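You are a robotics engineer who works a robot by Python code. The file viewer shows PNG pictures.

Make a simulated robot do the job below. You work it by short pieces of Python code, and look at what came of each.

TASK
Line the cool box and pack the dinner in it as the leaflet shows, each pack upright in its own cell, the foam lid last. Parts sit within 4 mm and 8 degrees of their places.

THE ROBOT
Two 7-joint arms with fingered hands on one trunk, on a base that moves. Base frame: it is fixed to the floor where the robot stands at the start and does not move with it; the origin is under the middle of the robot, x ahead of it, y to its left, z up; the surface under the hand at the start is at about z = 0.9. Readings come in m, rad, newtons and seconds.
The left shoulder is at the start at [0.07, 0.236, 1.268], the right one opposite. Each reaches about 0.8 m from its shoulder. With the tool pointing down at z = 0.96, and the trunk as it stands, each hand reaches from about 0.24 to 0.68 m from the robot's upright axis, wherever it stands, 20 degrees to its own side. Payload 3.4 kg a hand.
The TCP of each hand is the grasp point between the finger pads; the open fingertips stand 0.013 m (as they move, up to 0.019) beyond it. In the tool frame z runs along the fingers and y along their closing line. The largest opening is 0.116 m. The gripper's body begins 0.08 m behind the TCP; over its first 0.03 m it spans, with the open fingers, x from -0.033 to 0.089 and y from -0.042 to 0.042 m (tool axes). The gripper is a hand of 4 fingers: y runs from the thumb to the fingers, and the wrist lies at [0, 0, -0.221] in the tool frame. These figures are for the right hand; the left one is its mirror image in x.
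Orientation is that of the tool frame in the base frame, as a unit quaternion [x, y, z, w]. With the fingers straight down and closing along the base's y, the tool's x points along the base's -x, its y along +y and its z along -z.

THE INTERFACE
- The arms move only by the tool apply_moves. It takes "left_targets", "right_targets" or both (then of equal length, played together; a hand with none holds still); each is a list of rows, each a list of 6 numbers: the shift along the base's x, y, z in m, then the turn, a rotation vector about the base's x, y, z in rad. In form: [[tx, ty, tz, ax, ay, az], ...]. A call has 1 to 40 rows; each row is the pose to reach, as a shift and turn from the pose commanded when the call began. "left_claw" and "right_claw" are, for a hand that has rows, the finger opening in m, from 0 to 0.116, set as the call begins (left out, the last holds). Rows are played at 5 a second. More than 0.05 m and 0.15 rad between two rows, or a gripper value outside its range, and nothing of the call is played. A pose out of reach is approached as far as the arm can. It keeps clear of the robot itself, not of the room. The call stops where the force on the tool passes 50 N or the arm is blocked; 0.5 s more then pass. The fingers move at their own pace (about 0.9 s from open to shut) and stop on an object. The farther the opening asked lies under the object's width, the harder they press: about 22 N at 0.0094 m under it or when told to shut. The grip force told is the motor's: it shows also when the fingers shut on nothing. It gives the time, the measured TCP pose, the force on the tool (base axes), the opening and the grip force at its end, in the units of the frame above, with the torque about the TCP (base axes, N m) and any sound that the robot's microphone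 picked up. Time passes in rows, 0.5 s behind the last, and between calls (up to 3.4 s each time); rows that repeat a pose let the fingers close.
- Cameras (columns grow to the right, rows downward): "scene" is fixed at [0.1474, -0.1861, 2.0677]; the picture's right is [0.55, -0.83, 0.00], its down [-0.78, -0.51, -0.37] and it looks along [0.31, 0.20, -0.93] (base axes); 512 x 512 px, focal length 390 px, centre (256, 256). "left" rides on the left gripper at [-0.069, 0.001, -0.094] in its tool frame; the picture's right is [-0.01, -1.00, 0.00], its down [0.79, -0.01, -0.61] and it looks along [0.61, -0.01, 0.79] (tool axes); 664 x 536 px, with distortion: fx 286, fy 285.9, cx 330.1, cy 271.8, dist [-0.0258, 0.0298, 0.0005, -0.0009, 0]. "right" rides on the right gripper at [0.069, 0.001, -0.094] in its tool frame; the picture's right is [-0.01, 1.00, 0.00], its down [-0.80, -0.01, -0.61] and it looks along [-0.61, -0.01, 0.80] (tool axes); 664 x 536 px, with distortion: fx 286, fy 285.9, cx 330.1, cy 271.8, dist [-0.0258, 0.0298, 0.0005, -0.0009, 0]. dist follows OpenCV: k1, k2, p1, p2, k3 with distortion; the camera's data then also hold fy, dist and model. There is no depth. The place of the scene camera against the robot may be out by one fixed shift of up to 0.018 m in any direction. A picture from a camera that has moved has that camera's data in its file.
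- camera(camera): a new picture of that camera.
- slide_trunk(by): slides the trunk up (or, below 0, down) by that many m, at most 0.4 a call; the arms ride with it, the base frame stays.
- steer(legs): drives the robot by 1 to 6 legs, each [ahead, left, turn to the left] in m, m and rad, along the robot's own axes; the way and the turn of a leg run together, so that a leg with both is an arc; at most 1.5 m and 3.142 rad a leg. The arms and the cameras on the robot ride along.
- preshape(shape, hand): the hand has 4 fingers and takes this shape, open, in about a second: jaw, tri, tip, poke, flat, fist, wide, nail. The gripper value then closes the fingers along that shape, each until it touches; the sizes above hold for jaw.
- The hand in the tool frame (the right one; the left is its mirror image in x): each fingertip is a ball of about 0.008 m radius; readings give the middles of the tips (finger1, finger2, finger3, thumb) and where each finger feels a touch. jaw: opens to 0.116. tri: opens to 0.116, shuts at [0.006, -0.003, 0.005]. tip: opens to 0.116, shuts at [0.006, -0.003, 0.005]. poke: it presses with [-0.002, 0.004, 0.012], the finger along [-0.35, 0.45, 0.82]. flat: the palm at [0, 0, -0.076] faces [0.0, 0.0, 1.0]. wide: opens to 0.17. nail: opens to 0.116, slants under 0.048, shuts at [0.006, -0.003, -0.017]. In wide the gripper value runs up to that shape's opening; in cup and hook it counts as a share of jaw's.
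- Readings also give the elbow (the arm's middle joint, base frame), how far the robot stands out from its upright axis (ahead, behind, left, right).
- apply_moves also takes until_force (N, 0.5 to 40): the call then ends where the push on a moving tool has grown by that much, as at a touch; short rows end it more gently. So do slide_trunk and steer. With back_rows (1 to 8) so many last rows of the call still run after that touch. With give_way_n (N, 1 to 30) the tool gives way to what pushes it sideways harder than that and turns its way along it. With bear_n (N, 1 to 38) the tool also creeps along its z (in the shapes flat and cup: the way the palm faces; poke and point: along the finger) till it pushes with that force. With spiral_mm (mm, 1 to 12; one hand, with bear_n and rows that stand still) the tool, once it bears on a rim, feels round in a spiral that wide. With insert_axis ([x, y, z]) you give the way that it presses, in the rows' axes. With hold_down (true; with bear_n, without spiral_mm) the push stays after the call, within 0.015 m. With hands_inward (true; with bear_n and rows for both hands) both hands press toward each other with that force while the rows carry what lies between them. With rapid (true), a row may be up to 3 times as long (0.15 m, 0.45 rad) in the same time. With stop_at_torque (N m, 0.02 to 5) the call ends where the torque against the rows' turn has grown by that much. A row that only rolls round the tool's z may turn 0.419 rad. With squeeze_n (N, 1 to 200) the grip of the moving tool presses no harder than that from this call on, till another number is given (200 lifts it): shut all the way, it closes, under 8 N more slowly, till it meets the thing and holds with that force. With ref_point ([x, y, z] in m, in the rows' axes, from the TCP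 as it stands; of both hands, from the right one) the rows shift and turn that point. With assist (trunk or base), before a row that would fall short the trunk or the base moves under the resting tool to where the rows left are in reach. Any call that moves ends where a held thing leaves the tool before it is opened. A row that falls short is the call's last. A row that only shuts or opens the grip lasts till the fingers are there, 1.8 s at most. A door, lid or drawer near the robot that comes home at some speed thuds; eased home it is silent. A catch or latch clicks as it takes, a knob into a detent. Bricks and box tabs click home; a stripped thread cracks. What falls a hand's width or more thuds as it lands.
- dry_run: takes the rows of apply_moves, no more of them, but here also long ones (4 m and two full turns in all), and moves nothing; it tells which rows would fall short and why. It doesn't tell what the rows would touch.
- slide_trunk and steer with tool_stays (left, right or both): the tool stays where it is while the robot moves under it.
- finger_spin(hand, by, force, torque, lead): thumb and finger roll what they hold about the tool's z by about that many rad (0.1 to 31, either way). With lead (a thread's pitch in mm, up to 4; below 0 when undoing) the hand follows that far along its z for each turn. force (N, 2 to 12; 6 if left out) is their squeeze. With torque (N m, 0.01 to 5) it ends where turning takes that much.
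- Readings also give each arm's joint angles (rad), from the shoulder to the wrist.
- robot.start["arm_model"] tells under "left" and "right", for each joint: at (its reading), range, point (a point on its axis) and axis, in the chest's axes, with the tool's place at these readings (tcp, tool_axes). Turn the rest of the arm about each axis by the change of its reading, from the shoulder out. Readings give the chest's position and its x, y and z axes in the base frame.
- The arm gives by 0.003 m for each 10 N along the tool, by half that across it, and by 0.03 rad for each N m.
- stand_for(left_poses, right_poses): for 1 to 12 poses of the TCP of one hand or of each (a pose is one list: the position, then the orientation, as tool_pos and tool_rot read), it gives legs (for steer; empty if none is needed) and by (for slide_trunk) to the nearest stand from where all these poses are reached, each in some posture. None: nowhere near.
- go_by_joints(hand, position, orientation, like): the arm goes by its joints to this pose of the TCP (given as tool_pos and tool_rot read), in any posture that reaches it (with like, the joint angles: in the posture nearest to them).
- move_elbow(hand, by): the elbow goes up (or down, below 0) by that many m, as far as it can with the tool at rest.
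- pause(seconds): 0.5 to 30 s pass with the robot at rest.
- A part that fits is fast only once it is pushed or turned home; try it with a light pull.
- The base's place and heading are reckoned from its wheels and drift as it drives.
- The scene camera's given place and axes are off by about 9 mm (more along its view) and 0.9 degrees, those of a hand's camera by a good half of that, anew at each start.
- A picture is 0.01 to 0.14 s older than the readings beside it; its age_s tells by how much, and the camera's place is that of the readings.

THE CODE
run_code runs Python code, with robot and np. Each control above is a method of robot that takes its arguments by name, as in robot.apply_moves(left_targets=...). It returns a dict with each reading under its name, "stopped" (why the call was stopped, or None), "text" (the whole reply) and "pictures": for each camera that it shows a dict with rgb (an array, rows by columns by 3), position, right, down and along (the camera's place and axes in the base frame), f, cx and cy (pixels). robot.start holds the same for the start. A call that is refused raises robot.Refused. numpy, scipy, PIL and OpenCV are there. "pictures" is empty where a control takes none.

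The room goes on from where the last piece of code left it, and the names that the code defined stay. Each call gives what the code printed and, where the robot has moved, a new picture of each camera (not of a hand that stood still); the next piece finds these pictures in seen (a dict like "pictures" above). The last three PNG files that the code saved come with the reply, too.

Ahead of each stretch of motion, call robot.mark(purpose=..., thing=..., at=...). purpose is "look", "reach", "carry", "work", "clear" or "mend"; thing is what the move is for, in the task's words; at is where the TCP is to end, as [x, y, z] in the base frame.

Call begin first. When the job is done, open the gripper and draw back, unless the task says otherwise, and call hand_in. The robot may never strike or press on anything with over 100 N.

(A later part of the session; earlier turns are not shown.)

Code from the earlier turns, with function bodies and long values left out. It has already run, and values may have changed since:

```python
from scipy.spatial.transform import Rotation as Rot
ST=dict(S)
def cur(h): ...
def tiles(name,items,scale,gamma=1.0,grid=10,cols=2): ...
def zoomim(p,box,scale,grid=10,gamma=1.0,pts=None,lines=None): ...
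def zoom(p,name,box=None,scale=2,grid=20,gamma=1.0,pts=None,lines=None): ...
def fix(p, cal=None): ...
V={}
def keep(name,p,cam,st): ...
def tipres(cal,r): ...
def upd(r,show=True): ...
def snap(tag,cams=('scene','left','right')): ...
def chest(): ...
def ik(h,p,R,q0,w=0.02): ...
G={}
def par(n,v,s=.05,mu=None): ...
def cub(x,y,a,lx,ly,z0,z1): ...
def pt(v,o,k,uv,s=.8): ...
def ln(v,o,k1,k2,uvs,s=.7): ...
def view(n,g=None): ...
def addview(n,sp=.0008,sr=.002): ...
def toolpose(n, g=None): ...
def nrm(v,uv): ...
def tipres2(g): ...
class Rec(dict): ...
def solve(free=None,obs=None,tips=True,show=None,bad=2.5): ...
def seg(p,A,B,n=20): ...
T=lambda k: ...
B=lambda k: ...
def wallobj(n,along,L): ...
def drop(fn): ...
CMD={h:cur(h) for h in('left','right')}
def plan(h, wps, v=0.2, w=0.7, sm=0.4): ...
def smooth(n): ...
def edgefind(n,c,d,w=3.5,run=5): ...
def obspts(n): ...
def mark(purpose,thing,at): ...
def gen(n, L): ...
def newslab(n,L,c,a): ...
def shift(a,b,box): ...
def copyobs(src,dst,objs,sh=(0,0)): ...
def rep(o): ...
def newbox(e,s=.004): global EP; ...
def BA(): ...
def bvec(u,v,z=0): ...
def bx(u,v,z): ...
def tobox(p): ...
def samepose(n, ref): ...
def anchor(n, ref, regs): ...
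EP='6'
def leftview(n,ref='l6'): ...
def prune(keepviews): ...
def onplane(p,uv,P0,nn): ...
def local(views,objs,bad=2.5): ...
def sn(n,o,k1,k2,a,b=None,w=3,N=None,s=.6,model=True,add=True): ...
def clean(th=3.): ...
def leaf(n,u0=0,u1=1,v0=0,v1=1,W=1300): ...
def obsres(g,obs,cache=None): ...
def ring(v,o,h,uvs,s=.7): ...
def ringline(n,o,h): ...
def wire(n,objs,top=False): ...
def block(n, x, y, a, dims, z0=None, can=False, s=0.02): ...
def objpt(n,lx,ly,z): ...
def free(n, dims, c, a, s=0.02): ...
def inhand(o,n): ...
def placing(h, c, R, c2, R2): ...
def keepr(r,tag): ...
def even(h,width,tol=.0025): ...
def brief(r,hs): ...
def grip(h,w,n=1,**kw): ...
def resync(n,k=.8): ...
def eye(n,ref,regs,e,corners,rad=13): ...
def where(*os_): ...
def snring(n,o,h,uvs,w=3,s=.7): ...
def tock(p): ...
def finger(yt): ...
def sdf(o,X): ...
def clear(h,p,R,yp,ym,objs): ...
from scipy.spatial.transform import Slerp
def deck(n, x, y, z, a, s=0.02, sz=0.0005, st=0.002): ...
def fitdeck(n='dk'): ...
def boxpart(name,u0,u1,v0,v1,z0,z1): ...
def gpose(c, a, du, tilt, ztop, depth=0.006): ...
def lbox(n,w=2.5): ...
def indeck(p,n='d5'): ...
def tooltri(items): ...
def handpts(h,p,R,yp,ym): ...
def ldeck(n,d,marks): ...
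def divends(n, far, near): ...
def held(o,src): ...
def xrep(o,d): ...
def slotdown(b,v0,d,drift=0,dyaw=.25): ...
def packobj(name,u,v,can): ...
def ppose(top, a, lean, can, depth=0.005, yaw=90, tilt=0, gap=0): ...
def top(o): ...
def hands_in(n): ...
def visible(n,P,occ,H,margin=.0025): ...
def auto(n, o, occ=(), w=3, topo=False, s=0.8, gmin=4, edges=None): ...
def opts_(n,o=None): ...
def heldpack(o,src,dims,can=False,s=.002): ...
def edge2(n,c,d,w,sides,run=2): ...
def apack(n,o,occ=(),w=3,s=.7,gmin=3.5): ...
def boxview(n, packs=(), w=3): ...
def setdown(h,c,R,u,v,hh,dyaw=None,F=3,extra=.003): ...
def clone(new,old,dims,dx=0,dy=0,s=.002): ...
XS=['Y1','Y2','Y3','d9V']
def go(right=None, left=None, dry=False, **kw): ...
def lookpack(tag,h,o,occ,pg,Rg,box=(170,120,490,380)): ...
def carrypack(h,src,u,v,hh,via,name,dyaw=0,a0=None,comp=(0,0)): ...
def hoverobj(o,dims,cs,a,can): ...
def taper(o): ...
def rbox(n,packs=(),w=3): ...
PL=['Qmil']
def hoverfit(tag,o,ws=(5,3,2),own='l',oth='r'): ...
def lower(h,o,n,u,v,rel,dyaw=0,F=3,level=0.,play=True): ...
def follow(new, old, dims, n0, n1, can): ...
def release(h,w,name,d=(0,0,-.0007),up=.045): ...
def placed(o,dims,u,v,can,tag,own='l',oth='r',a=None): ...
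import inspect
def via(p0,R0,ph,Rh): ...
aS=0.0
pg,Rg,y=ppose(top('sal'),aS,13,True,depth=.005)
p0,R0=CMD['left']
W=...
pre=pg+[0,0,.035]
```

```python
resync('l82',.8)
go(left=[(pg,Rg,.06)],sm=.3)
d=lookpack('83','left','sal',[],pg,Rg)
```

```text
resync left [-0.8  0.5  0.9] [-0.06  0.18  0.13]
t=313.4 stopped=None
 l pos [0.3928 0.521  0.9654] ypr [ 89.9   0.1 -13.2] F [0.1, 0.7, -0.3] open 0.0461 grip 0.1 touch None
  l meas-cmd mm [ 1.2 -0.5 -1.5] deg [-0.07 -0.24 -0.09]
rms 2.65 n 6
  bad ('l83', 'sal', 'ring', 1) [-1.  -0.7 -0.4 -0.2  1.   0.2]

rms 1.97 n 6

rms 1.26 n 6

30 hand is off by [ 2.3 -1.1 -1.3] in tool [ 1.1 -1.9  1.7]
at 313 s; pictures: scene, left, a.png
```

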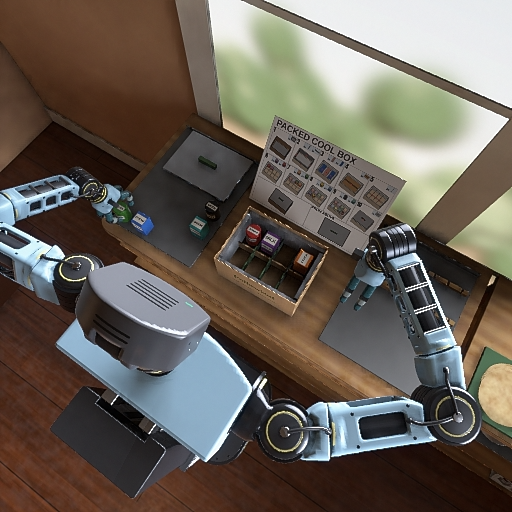

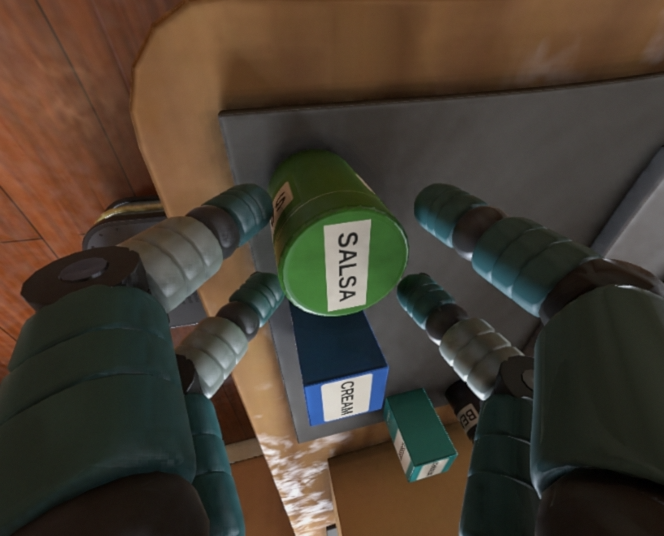

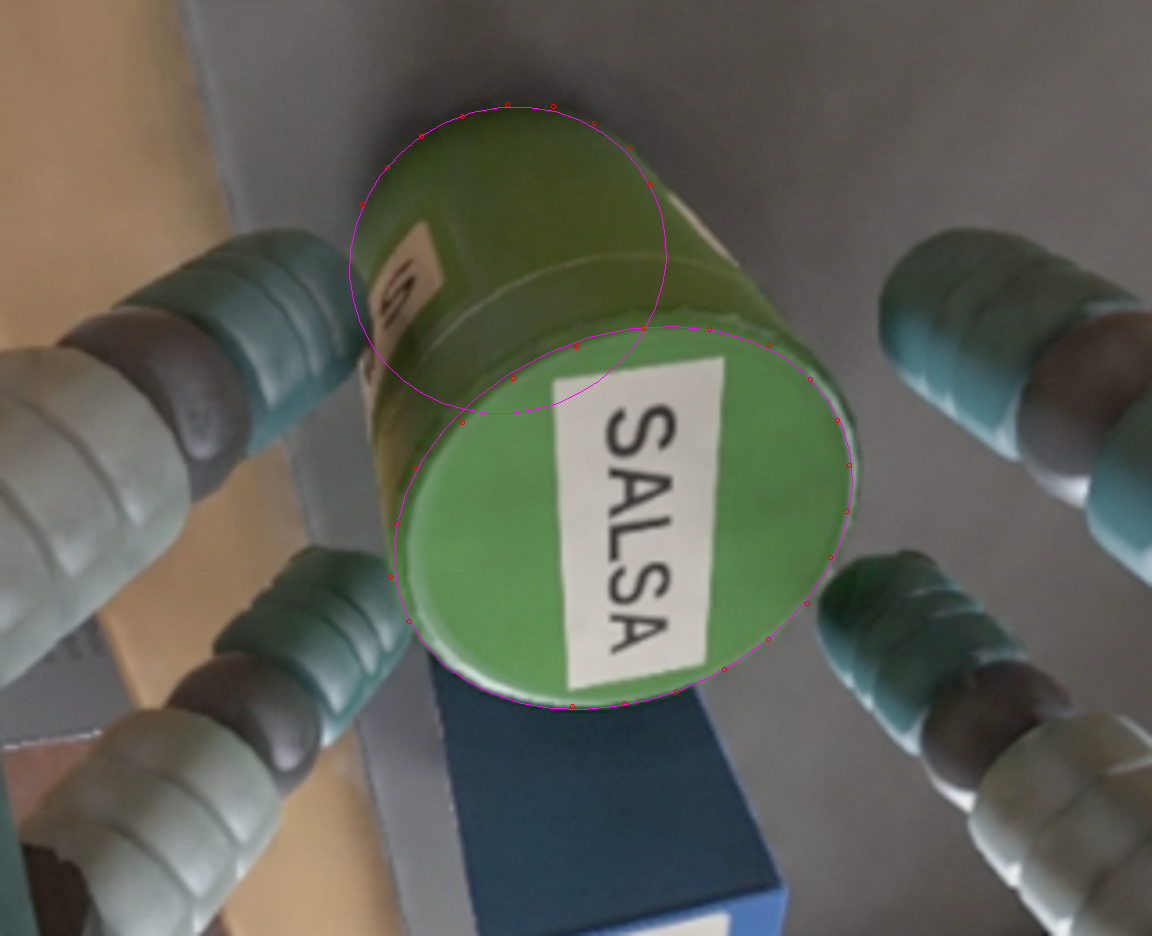

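```python
p0,R0=CMD['left']
go(left=[(p0+[-.001,.0004,.0005],R0,.02)],sm=0)
grip('left',0.0,squeeze_n=10)
print(ST['left_fingertips'])
d=lookpack('84','left','sal',[],pg,Rg)
```

```text
t=314.2 stopped=None
 l pos [0.3902 0.5207 0.9652] ypr [ 89.9   0.1 -13.2] F [-0.5, 0.0, -0.2] open 0.0461 grip 0.0 touch None
  l meas-cmd mm [-0.4 -1.2 -2.2] deg [-0.07 -0.24 -0.09]
t=315.7 stopped=None
 l pos [0.3904 0.521  0.9653] ypr [ 89.9   0.1 -13.1] F [-0.13, 0.11, 0.25] open 0.0275 grip 7.5 touch [[-0.0161, 0.0188, 0.0059], [0.0151, 0.0176, 0.0054], [0.014, -0.0167, 0.0042], [-0.0163, -0.0174, 0.004]]
[[-0.0192, 0.0237, 0.0048], [0.02, 0.0209, 0.0058], [0.0192, -0.0209, 0.0039], [-0.0191, -0.0219, 0.006]]
rms 2.73 n 6
  bad ('l84', 'sal', 'ring', 1) [-0.5 -3.3  0.3 -0.3  0.8 -6.1]

rms 1.83 n 6

rms 1.28 n 6

27 hand is off by [-0.5 -0.3 -0.4] in tool [0.3 0.6 0.3]
at 316 s; pictures: scene, left, a.png
```

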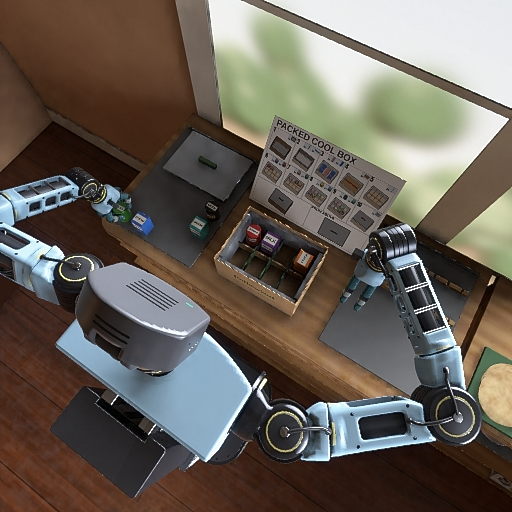

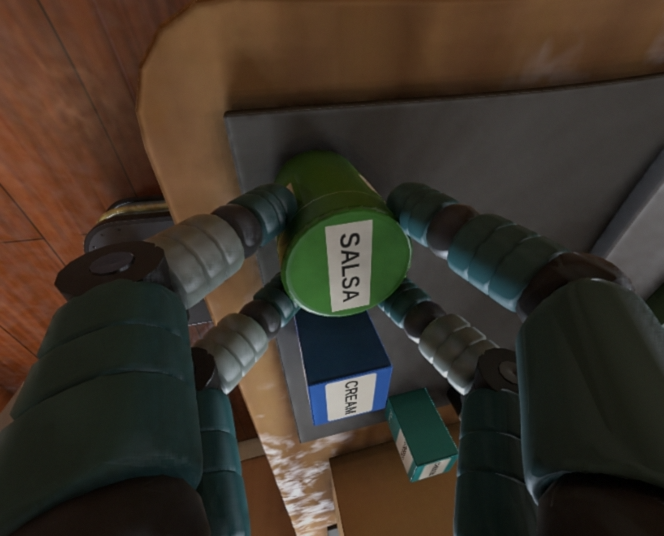

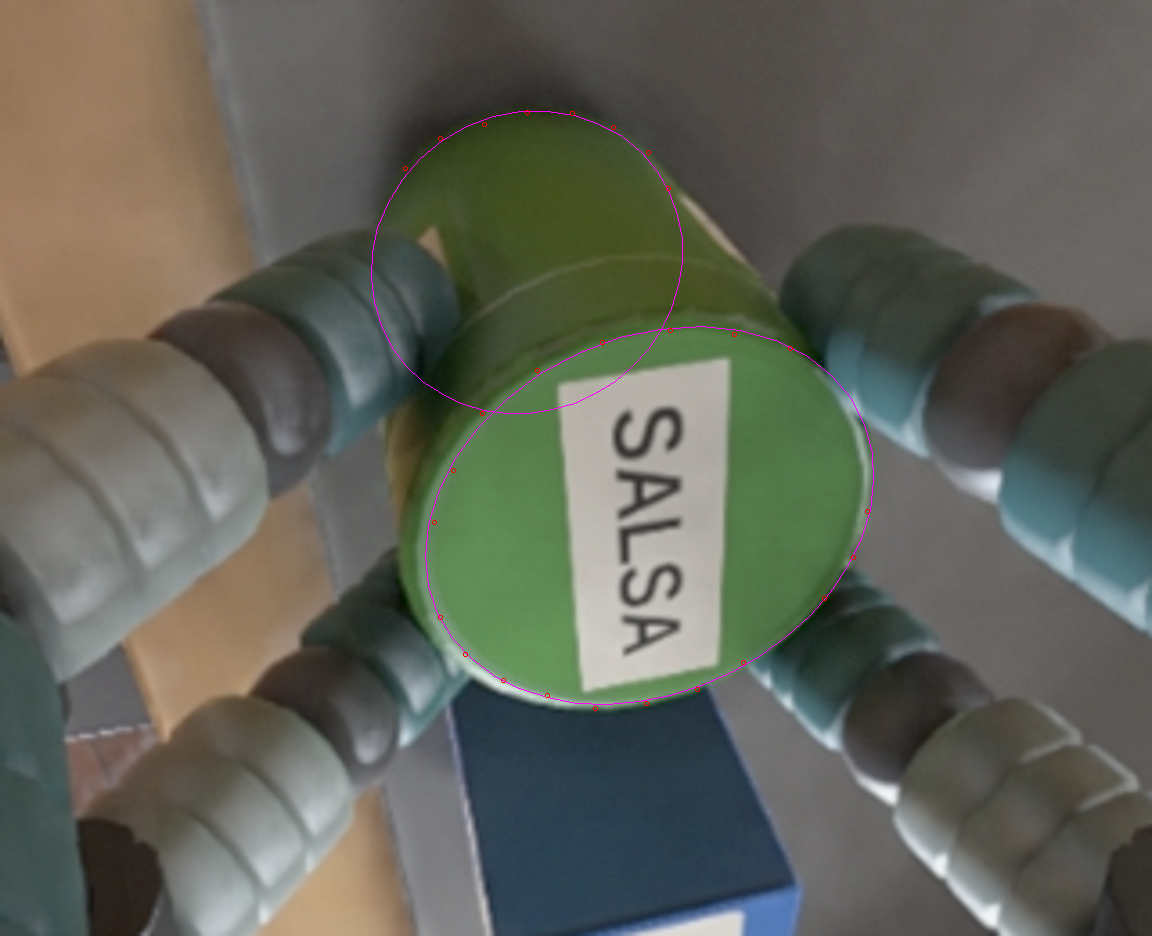

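```python
resync('l84',.8)
def via(p0,R0,ph,Rh):
    sl=Slerp([0,1],Rot.concatenate([R0,Rh]))
    return [(p0+[0,0,.025],R0,.07),(p0+[.008,-.01,.095],R0,.16),((0.48,0.23,1.118),sl(.7),.22),((ph[0]-.003,ph[1]+.015,1.118),Rh,.2)]
cs=carrypack('left','sal',.0425,-.0288,G['saH'],via,'salsa',a0=aS)
snap('85');addview('l85',.0013);addview('r85',.0013)
hoverobj('Hs',('saD','saD','saH'),cs,BA(),True);taper('Hs')
c,R=hoverfit('85','Hs')
zoom(V['l85'],'a.png',(130,60,530,420),scale=3,grid=0,gamma=.7,lines=wire('l85',['Hs','box'+EP]+XS+PL,top=False),pts=opts_('l85'))
zoom(V['r85'],'b.png',(200,190,460,420),scale=4.5,grid=0,gamma=.8,lines=wire('r85',['Hs','box'+EP]),pts=opts_('r85'))
```

```text
resync left [ 0.5 -0.7 -0.9] [-0.18  0.11  0.02]
t=321.5 stopped=None
 l pos [ 0.5502 -0.0096  1.0454] ypr [ 92.5  -0.1 -13.1] F [0.4, -0.7, -1.9] open 0.0267 grip 10.0 touch [[-0.0164, 0.0174, 0.0049], [0.0141, 0.0161, 0.0047], [0.0154, -0.017, 0.0037], [-0.0164, -0.0168, 0.0041]]
  l meas-cmd mm [ 1.  -0.7  0.3] deg [ 0.23 -0.13 -0.26]
rms 0.98 n 18
Hsx=0.5514(0.2) Hsy=-0.0078(0.2) Hsz=1.0205(0.3) Hsa=0.0486(0.1) Hsp=-0.0336(3.9) Hsr=-0.0032(3.4)
rms 1.04 n 18
Hsx=0.5517(0.2) Hsy=-0.0077(0.2) Hsz=1.0208(0.3) Hsa=0.0486(0.1) Hsp=-0.0422(3.8) Hsr=-0.0009(3.3)
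rms 0.85 n 18
Hsx=0.5517(0.2) Hsy=-0.0076(0.2) Hsz=1.0211(0.3) Hsa=0.0486(0.1) Hsp=-0.0437(3.8) Hsr=-0.0023(3.3)
tool [ 0.5496 -0.0085  1.0459] cmd [ 0.5492 -0.0089  1.0451] in hand [-0.7  3.5 24.7] obj in box [  43.3  -27.8 1021.1] ypr [ 0.   -2.5  -0.13]
bottom [ 44.7 -27.9 989.5] top [  41.9  -27.8 1052.7]
at 322 s; pictures: scene, left, a.png, b.png
```

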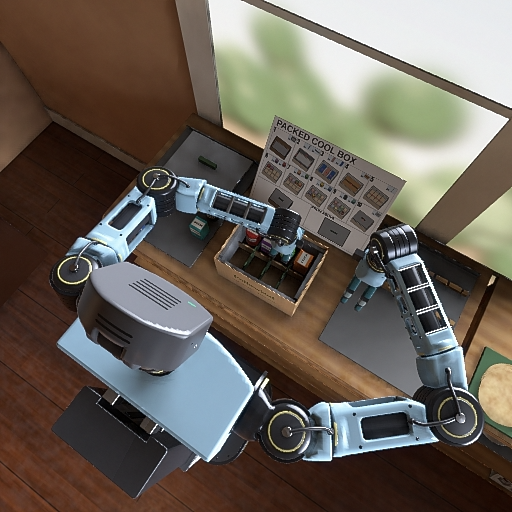

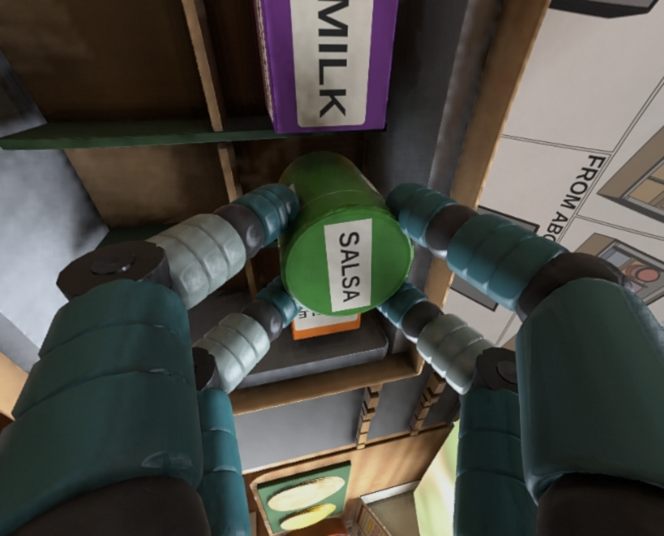

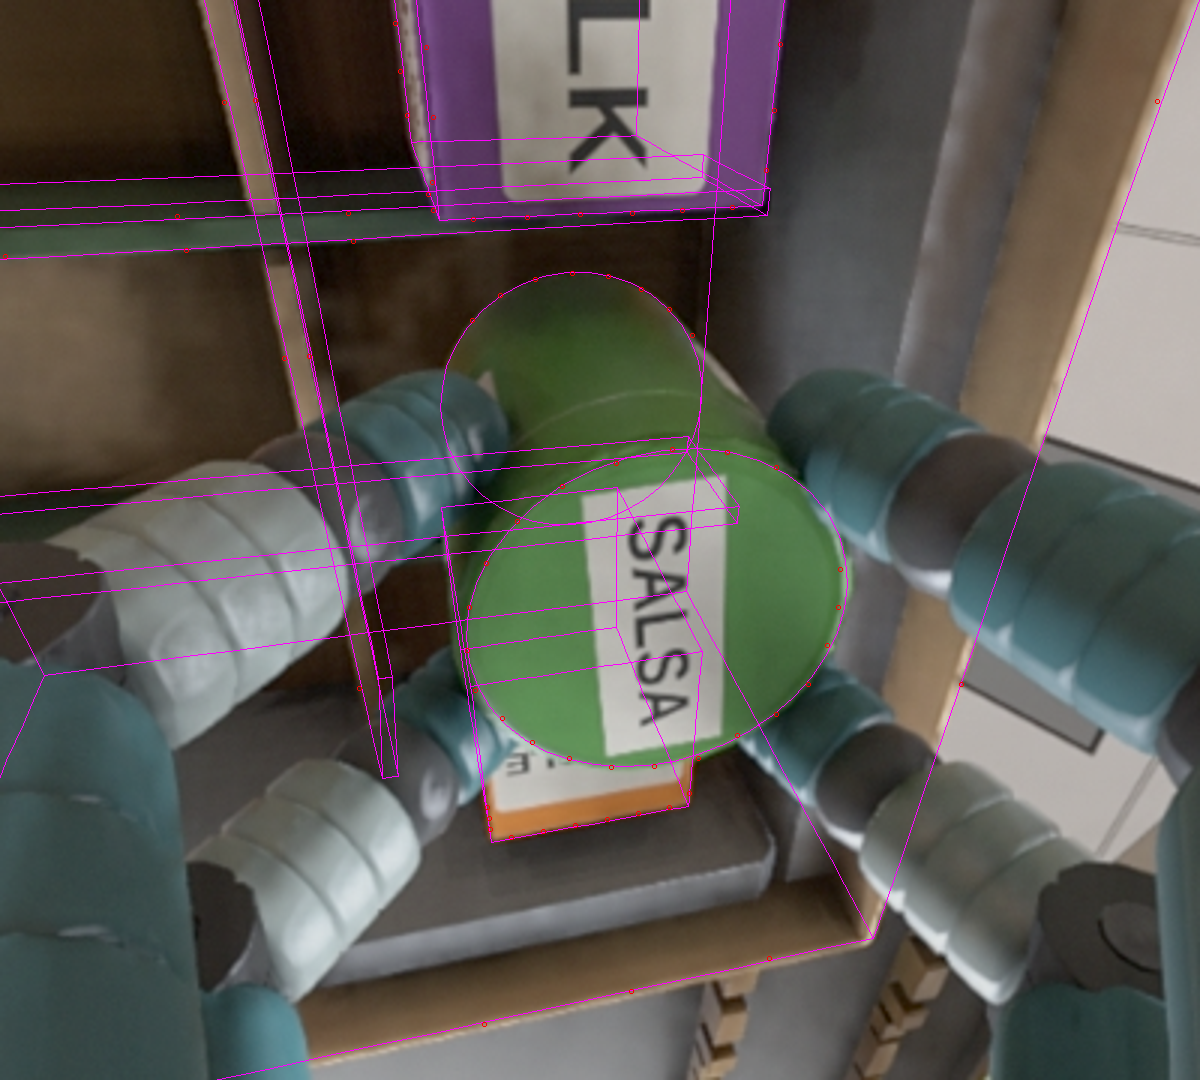

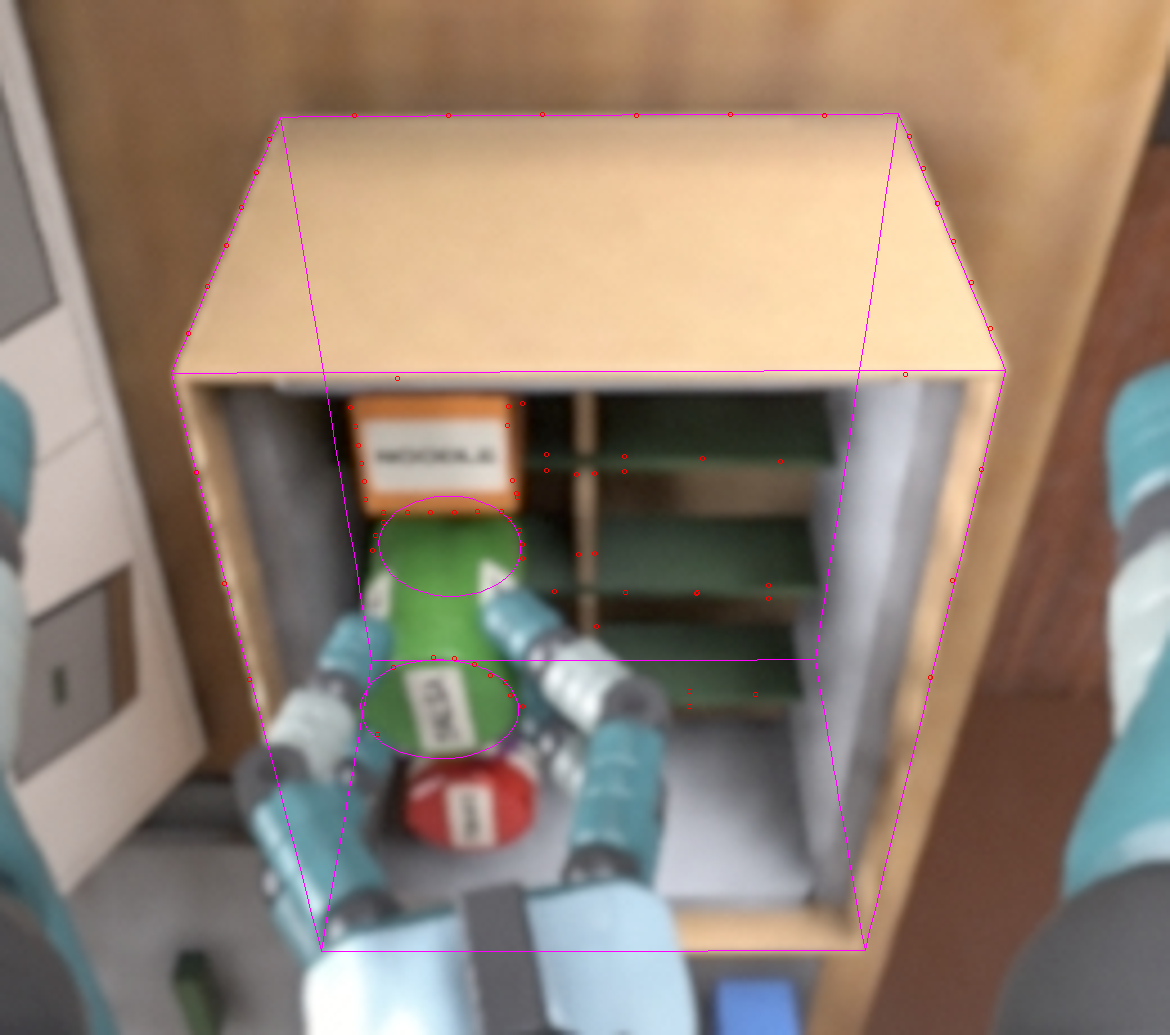

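```python
mark('carry','salsa',CMD['left'][0]-[0,0,.042])
lower('left','Hs','l85',.0435,-.0283,.036,level=.5)
snap('86');addview('l86',.0013);addview('r86',.0013)
follow('Ss','Hs',('saD','saD','saH'),'l85','l86',True)
c,R=hoverfit('86','Ss',ws=(3,2,2))
zoom(V['l86'],'a.png',(130,60,530,420),scale=3,grid=0,gamma=.7,lines=wire('l86',['Ss','box'+EP]+XS,top=False),pts=opts_('l86'))
zoom(V['r86'],'b.png',(200,190,460,420),scale=4.5,grid=0,gamma=.8,lines=wire('r86',['Ss','box'+EP]),pts=opts_('r86'))
```

```text
released room {'wF': 0.3, 'cF': 9.6, 'ld': 10.7, 'x0': 6.0, 'x1': 6.9, 'Qmil': 9.7, 'Qnoo': 10.9}
t=324.4 stopped=stopped in row 11 (left hand): the force on the tool changed by as much as was asked; the commanded pose now lies on the row's line, as far along as the tool got
 l pos [ 0.549  -0.0102  1.0028] ypr [ 92.4  -0.2 -11.8] F [0.0, -0.7, 1.4] open 0.0268 grip 10.2 touch [[-0.0171, 0.0175, 0.0048], [0.0144, 0.0158, 0.0046], [0.0144, -0.0164, 0.0036], [-0.017, -0.017, 0.0037]]
  l meas-cmd mm [-0.3 -0.9  0. ] deg [ 0.21 -0.08 -0.42]
went down 42.6 expected 41.9
rms 1.09 n 18
Ssx=0.5514(0.2) Ssy=-0.0079(0.3) Ssz=0.9791(0.2) Ssa=0.0456(0.1) Ssp=-0.0203(6.7) Ssr=-0.0020(9.0)
rms 0.81 n 18
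Ssx=0.5515(0.2) Ssy=-0.0079(0.3) Ssz=0.9793(0.2) Ssa=0.0456(0.1) Ssp=-0.0173(6.6) Ssr=-0.0037(9.0)
rms 0.76 n 18
Ssx=0.5515(0.2) Ssy=-0.0079(0.3) Ssz=0.9793(0.2) Ssa=0.0456(0.1) Ssp=-0.0166(6.6) Ssr=-0.0041(9.0)
tool [ 0.5495 -0.009   1.0035] cmd [ 0.5493 -0.0093  1.0028] in hand [-1.   2.9 24. ] obj in box [ 43.1 -28.1 979.3] ypr [-0.17 -0.95 -0.23]
bottom [ 43.7 -28.3 947.7] top [  42.6  -28.  1011. ]
at 324 s; pictures: scene, left, a.png, b.png
```

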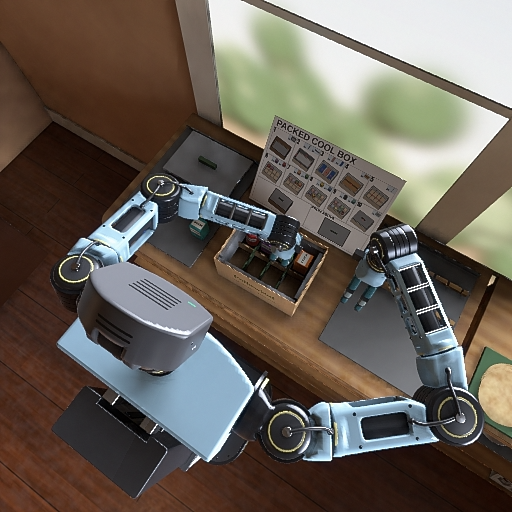

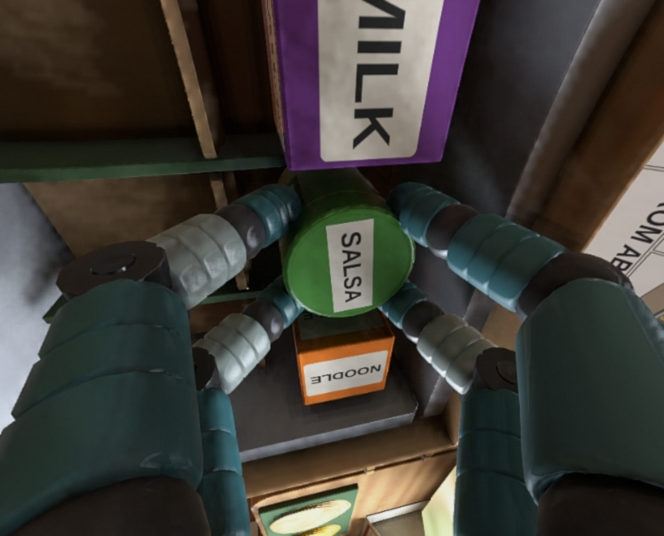

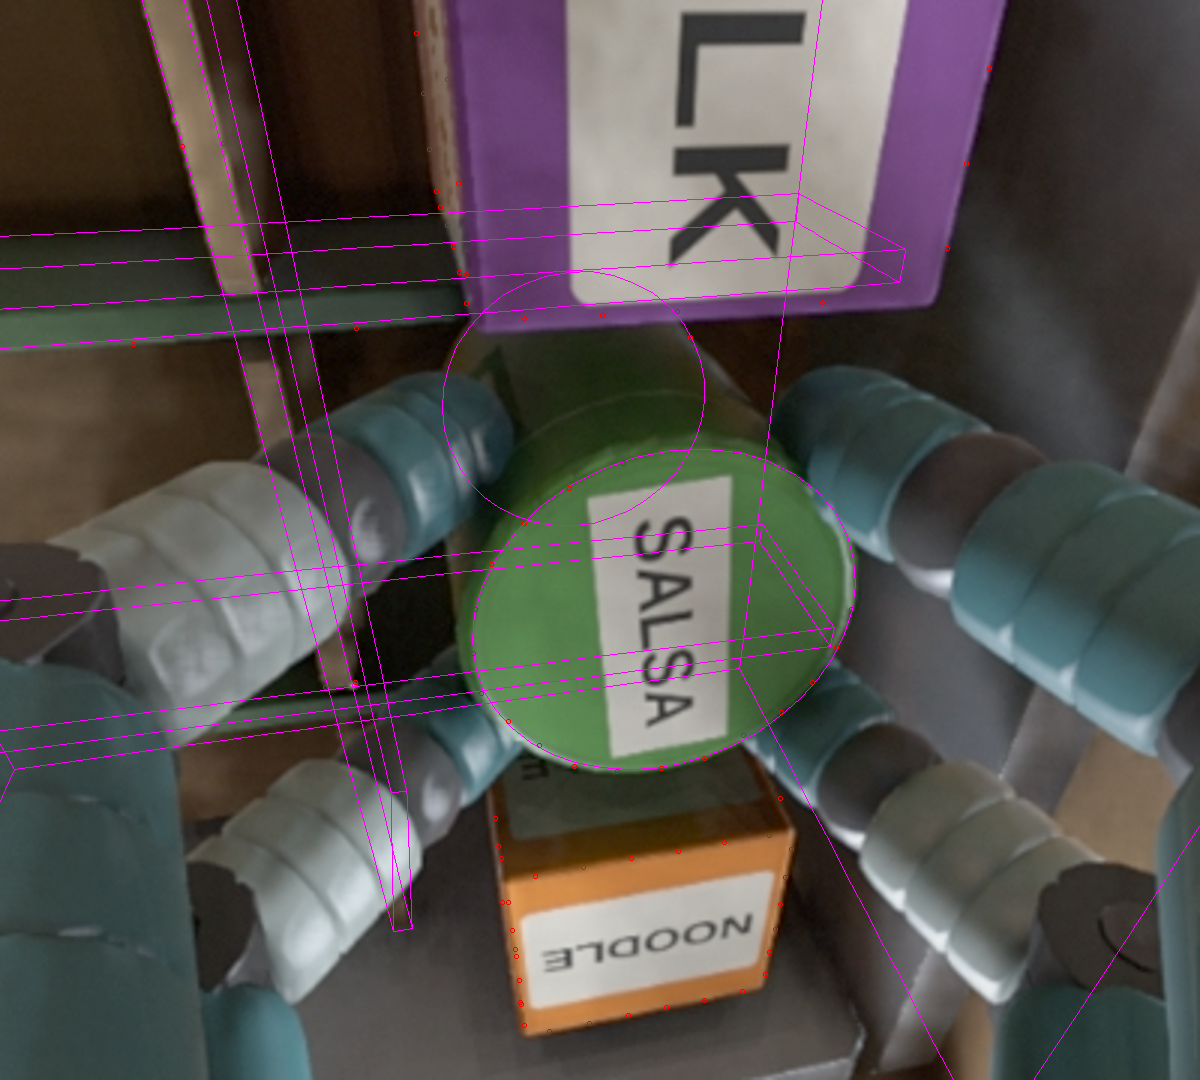

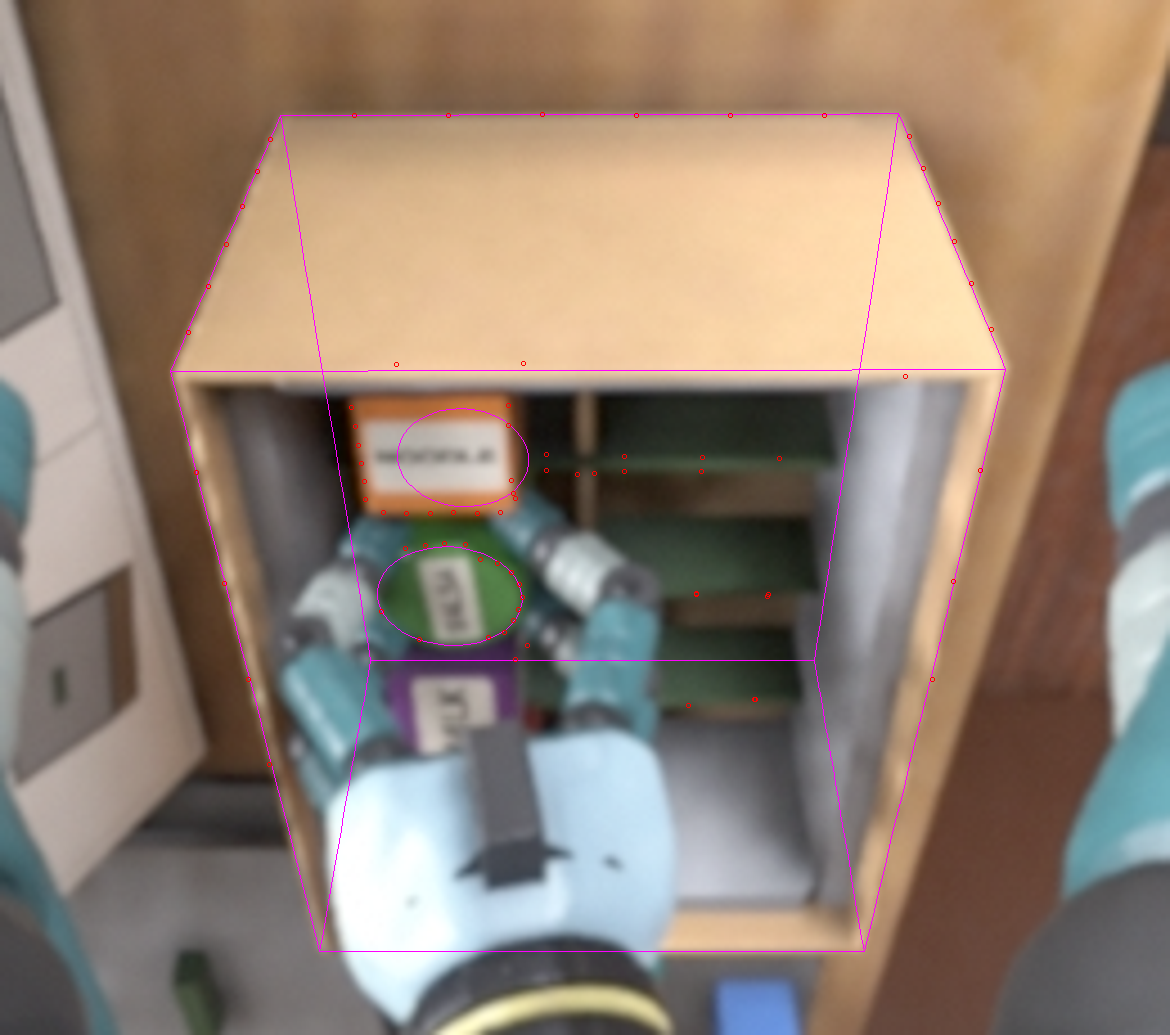

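```python
release('left',.037,'salsa',d=(0,0,-.0002),up=.05)
snap('87');addview('l87',.0013);addview('r87',.0013)
placed('Qsal',('saD','saD','saH'),.0435,-.0285,True,'87')
zoom(V['l87'],'a.png',(130,60,530,420),scale=3,grid=0,gamma=.7,lines=wire('l87',['Qsal','box'+EP]+XS,top=False),pts=opts_('l87'))
zoom(V['r87'],'b.png',(200,190,460,420),scale=4.5,grid=0,gamma=.8,lines=wire('r87',['Qsal','box'+EP]),pts=opts_('r87'))
```

```text
t=326.0 stopped=None
 l pos [ 0.5489 -0.0099  1.003 ] ypr [ 92.5  -0.1 -11.8] F [-0.2, 0.17, -0.39] open 0.0361 grip 0.0 touch None
  l meas-cmd mm [-0.4 -0.6  0.4] deg [ 0.19 -0.08 -0.26]
[[-0.0191, 0.0264, 0.0057], [0.0196, 0.0259, 0.0046], [0.0194, -0.0263, 0.0048], [-0.0188, -0.0256, 0.0041]]
t=327.5 stopped=None
 l pos [ 0.5486 -0.0083  1.0523] ypr [ 92.5  -0.1 -11.8] F [-0.3, 0.5, -0.9] open 0.0374 grip 0.0 touch None
  l meas-cmd mm [-0.7  1.  -0.3] deg [ 0.19 -0.08 -0.26]
rms 1.36 n 15
  bad ('l87', 'Qsal', 'ring', 0) [-0.2 -3.1 -3.  -3.5]
Qsalx=0.5512(0.2) Qsaly=-0.0073(0.2) Qsalz=0.9475(0.3)
rms 1.23 n 15
Qsalx=0.5505(0.2) Qsaly=-0.0069(0.2) Qsalz=0.9482(0.3)
rms 0.94 n 15
Qsalx=0.5502(0.2) Qsaly=-0.0066(0.2) Qsalz=0.9490(0.3)
Qsal [ 41.8 -26.8] yaw
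at 328 s; pictures: scene, left, a.png, b.png
```

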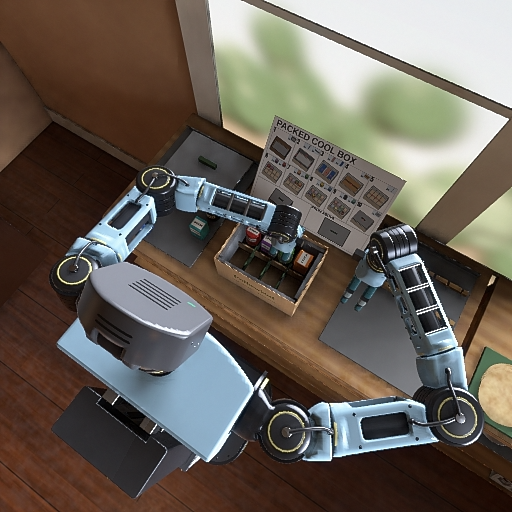

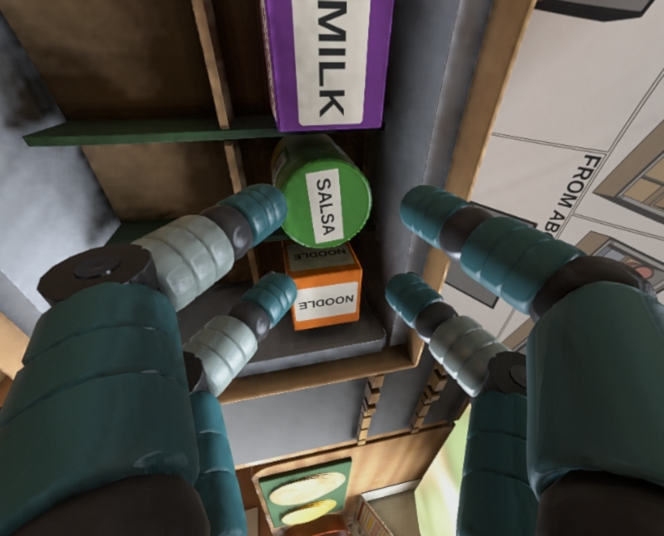

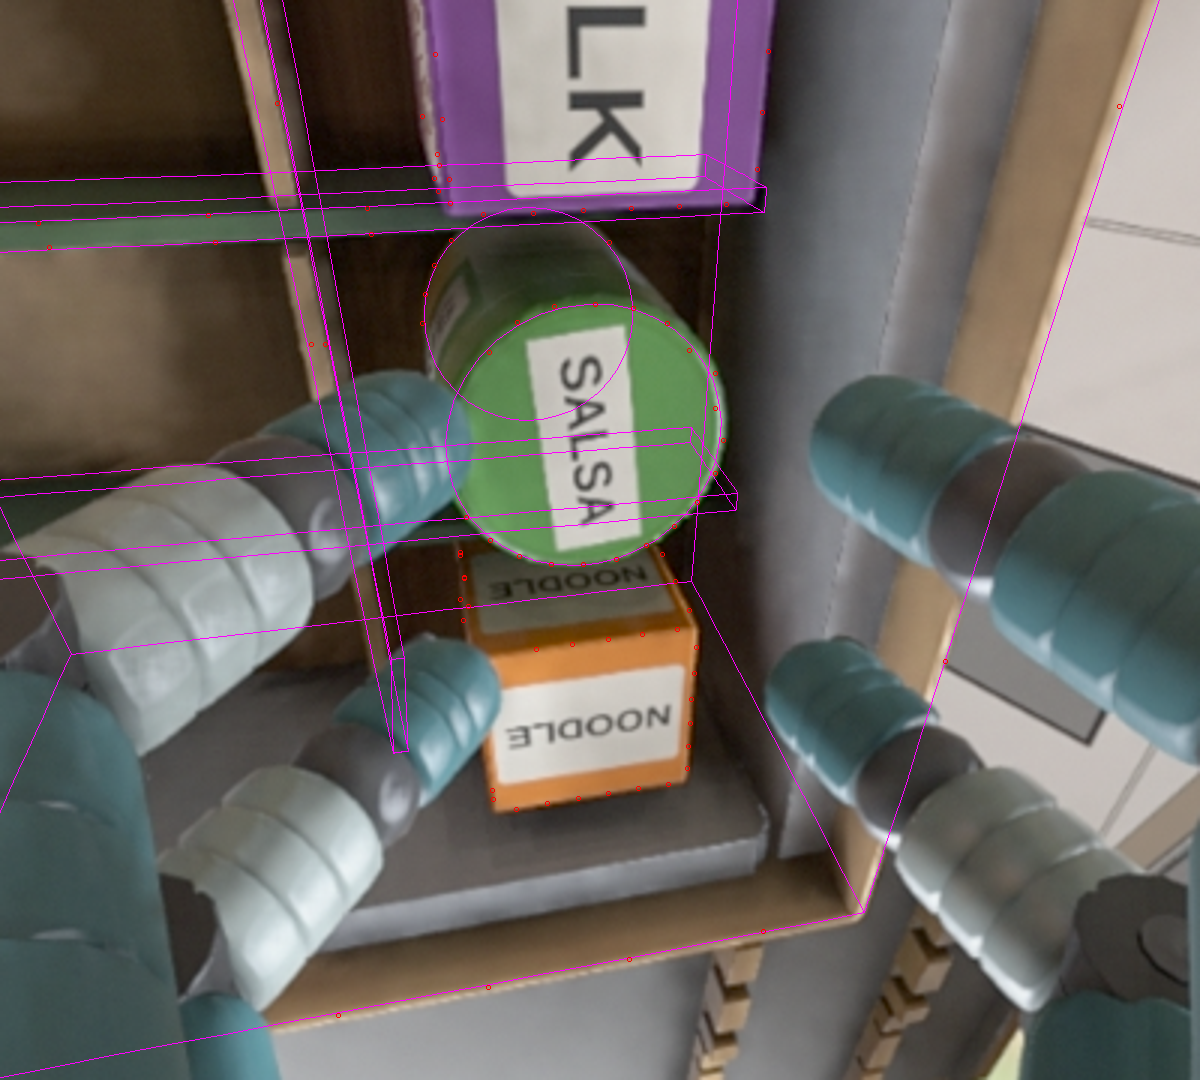

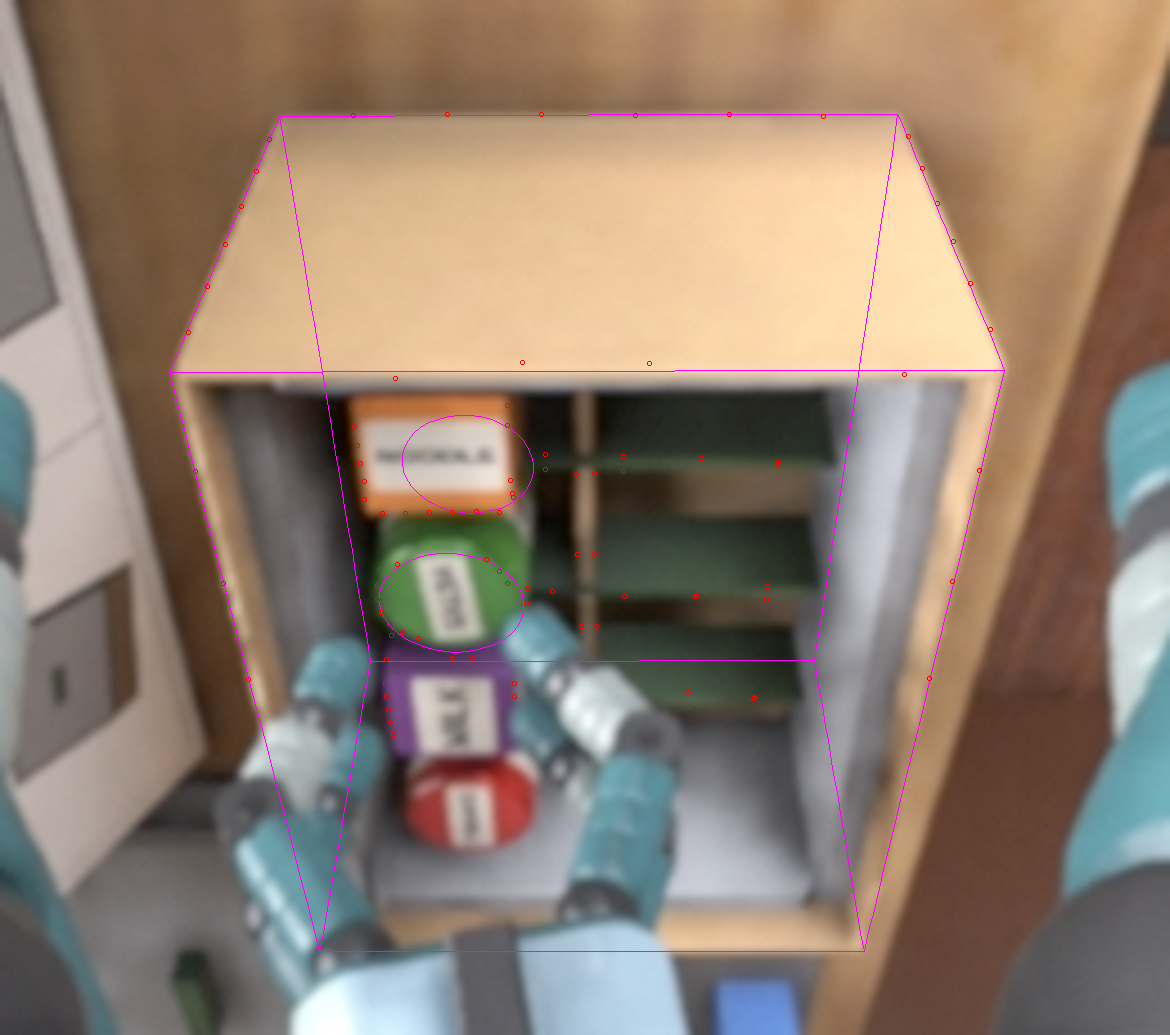

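```python
G['Qsalx'],G['Qsaly']=bx(.043,-.028,0)[:2];G['Qsalz']=.9475
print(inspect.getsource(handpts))
am=robot.start['arm_model']['right']
import pprint;pprint.pprint(am)
print({k:v for k,v in ST.items() if k not in('pictures','text')})
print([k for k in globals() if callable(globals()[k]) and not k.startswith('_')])
```

```text
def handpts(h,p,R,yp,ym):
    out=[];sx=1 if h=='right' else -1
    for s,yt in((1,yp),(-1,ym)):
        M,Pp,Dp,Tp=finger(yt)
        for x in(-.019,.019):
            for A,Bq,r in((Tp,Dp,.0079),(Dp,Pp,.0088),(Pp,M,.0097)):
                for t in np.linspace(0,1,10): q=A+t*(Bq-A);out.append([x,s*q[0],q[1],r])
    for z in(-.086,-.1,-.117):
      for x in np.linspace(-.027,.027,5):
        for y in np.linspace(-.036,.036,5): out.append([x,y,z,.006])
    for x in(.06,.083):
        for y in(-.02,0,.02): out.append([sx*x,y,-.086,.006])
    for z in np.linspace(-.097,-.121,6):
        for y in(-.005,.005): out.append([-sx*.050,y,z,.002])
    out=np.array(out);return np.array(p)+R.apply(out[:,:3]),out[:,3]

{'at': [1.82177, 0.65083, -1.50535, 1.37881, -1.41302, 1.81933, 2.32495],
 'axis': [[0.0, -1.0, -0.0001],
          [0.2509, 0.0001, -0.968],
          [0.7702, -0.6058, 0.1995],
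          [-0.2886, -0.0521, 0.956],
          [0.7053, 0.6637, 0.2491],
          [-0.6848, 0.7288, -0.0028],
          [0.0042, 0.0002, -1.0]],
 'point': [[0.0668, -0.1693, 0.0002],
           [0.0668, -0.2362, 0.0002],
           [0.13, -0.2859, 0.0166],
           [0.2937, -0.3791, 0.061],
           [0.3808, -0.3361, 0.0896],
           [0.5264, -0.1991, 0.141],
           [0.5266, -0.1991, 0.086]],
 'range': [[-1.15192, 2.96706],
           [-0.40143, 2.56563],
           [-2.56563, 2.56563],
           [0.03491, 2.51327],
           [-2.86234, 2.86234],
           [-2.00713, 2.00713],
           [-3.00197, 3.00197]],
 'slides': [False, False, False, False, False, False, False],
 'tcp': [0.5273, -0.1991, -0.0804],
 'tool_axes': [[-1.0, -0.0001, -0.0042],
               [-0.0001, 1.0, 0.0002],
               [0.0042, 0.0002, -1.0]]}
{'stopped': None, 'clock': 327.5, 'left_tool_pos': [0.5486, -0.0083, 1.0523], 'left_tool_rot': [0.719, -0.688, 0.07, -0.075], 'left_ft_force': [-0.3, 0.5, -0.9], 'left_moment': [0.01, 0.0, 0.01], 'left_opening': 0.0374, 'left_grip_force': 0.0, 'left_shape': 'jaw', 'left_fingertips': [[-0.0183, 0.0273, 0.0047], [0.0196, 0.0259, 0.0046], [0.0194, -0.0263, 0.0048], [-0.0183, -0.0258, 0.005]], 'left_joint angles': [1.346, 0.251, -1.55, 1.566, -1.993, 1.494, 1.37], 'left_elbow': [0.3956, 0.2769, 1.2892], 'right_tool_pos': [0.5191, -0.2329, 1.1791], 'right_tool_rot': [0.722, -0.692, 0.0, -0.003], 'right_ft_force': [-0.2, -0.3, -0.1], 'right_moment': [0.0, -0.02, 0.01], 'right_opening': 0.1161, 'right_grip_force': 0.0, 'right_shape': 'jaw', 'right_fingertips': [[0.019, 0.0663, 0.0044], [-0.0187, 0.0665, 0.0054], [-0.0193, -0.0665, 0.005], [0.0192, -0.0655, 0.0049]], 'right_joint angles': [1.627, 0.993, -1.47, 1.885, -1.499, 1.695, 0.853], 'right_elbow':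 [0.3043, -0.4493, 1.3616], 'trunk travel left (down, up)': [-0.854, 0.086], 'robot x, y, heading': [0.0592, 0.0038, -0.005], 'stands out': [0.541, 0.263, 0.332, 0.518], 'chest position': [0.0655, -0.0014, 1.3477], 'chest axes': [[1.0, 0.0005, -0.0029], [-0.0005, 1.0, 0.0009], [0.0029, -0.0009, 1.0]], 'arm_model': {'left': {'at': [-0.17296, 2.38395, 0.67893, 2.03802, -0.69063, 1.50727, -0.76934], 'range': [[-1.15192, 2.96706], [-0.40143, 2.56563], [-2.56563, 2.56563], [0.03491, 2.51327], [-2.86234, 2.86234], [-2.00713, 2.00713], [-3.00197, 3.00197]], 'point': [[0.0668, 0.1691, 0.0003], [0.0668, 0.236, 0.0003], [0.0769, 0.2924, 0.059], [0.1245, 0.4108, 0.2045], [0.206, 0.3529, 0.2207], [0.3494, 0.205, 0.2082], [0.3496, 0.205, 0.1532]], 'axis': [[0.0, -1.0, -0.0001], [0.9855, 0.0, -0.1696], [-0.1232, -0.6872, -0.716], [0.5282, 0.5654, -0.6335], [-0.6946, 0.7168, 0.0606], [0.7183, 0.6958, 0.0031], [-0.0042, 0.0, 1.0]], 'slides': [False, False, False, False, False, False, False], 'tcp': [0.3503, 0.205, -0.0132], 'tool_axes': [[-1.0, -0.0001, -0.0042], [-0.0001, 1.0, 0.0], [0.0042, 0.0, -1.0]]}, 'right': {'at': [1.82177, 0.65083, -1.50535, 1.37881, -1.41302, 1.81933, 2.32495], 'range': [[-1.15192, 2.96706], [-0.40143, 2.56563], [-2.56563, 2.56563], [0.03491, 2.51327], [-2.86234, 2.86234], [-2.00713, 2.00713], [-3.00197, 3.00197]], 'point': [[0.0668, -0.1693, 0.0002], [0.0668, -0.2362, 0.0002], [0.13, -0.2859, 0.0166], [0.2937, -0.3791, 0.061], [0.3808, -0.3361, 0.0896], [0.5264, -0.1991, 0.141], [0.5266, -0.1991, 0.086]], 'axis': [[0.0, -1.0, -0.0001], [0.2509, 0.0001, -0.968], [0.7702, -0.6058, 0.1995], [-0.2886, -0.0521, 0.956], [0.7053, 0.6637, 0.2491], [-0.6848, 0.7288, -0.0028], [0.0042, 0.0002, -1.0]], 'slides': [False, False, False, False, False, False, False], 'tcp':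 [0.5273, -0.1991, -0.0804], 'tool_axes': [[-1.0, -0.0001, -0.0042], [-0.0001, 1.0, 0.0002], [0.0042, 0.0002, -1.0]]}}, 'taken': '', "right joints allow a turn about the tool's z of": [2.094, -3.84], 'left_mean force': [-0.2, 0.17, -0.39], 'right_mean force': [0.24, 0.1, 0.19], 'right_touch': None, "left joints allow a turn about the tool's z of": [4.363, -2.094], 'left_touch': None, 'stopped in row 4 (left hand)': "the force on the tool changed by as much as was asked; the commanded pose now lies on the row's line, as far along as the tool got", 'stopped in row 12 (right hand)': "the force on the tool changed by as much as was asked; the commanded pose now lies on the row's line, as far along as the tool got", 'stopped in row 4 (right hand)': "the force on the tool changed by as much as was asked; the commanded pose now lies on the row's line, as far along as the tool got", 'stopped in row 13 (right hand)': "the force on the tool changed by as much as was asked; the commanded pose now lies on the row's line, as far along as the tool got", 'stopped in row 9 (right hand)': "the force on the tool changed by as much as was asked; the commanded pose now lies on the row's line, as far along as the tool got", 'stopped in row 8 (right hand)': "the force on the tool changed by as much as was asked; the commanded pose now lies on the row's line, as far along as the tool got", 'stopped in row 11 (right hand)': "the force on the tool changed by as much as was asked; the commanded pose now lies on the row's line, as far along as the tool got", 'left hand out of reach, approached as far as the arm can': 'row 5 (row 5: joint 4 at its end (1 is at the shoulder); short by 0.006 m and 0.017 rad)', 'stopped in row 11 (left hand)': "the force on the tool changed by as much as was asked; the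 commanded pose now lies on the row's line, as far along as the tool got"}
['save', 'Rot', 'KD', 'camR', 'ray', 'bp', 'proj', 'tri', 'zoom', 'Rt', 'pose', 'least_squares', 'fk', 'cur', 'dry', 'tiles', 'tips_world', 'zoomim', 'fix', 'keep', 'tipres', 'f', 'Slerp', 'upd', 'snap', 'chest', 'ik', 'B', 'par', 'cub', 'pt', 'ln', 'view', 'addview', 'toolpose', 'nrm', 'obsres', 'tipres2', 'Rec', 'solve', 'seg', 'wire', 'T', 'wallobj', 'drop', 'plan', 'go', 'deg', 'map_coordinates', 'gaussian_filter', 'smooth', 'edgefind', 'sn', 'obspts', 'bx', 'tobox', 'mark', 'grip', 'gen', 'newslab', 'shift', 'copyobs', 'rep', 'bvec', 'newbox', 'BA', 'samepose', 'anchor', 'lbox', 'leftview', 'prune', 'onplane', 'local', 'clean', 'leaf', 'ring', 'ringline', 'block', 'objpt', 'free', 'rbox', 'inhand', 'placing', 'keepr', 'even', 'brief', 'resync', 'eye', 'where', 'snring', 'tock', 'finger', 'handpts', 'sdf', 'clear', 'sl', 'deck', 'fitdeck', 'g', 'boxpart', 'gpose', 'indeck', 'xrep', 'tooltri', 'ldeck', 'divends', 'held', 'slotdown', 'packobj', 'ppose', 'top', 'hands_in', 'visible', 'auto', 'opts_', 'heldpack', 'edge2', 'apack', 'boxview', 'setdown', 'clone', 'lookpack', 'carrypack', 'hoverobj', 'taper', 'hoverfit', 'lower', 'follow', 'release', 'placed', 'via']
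at 328 s; pictures: none, as the robot has not moved
```

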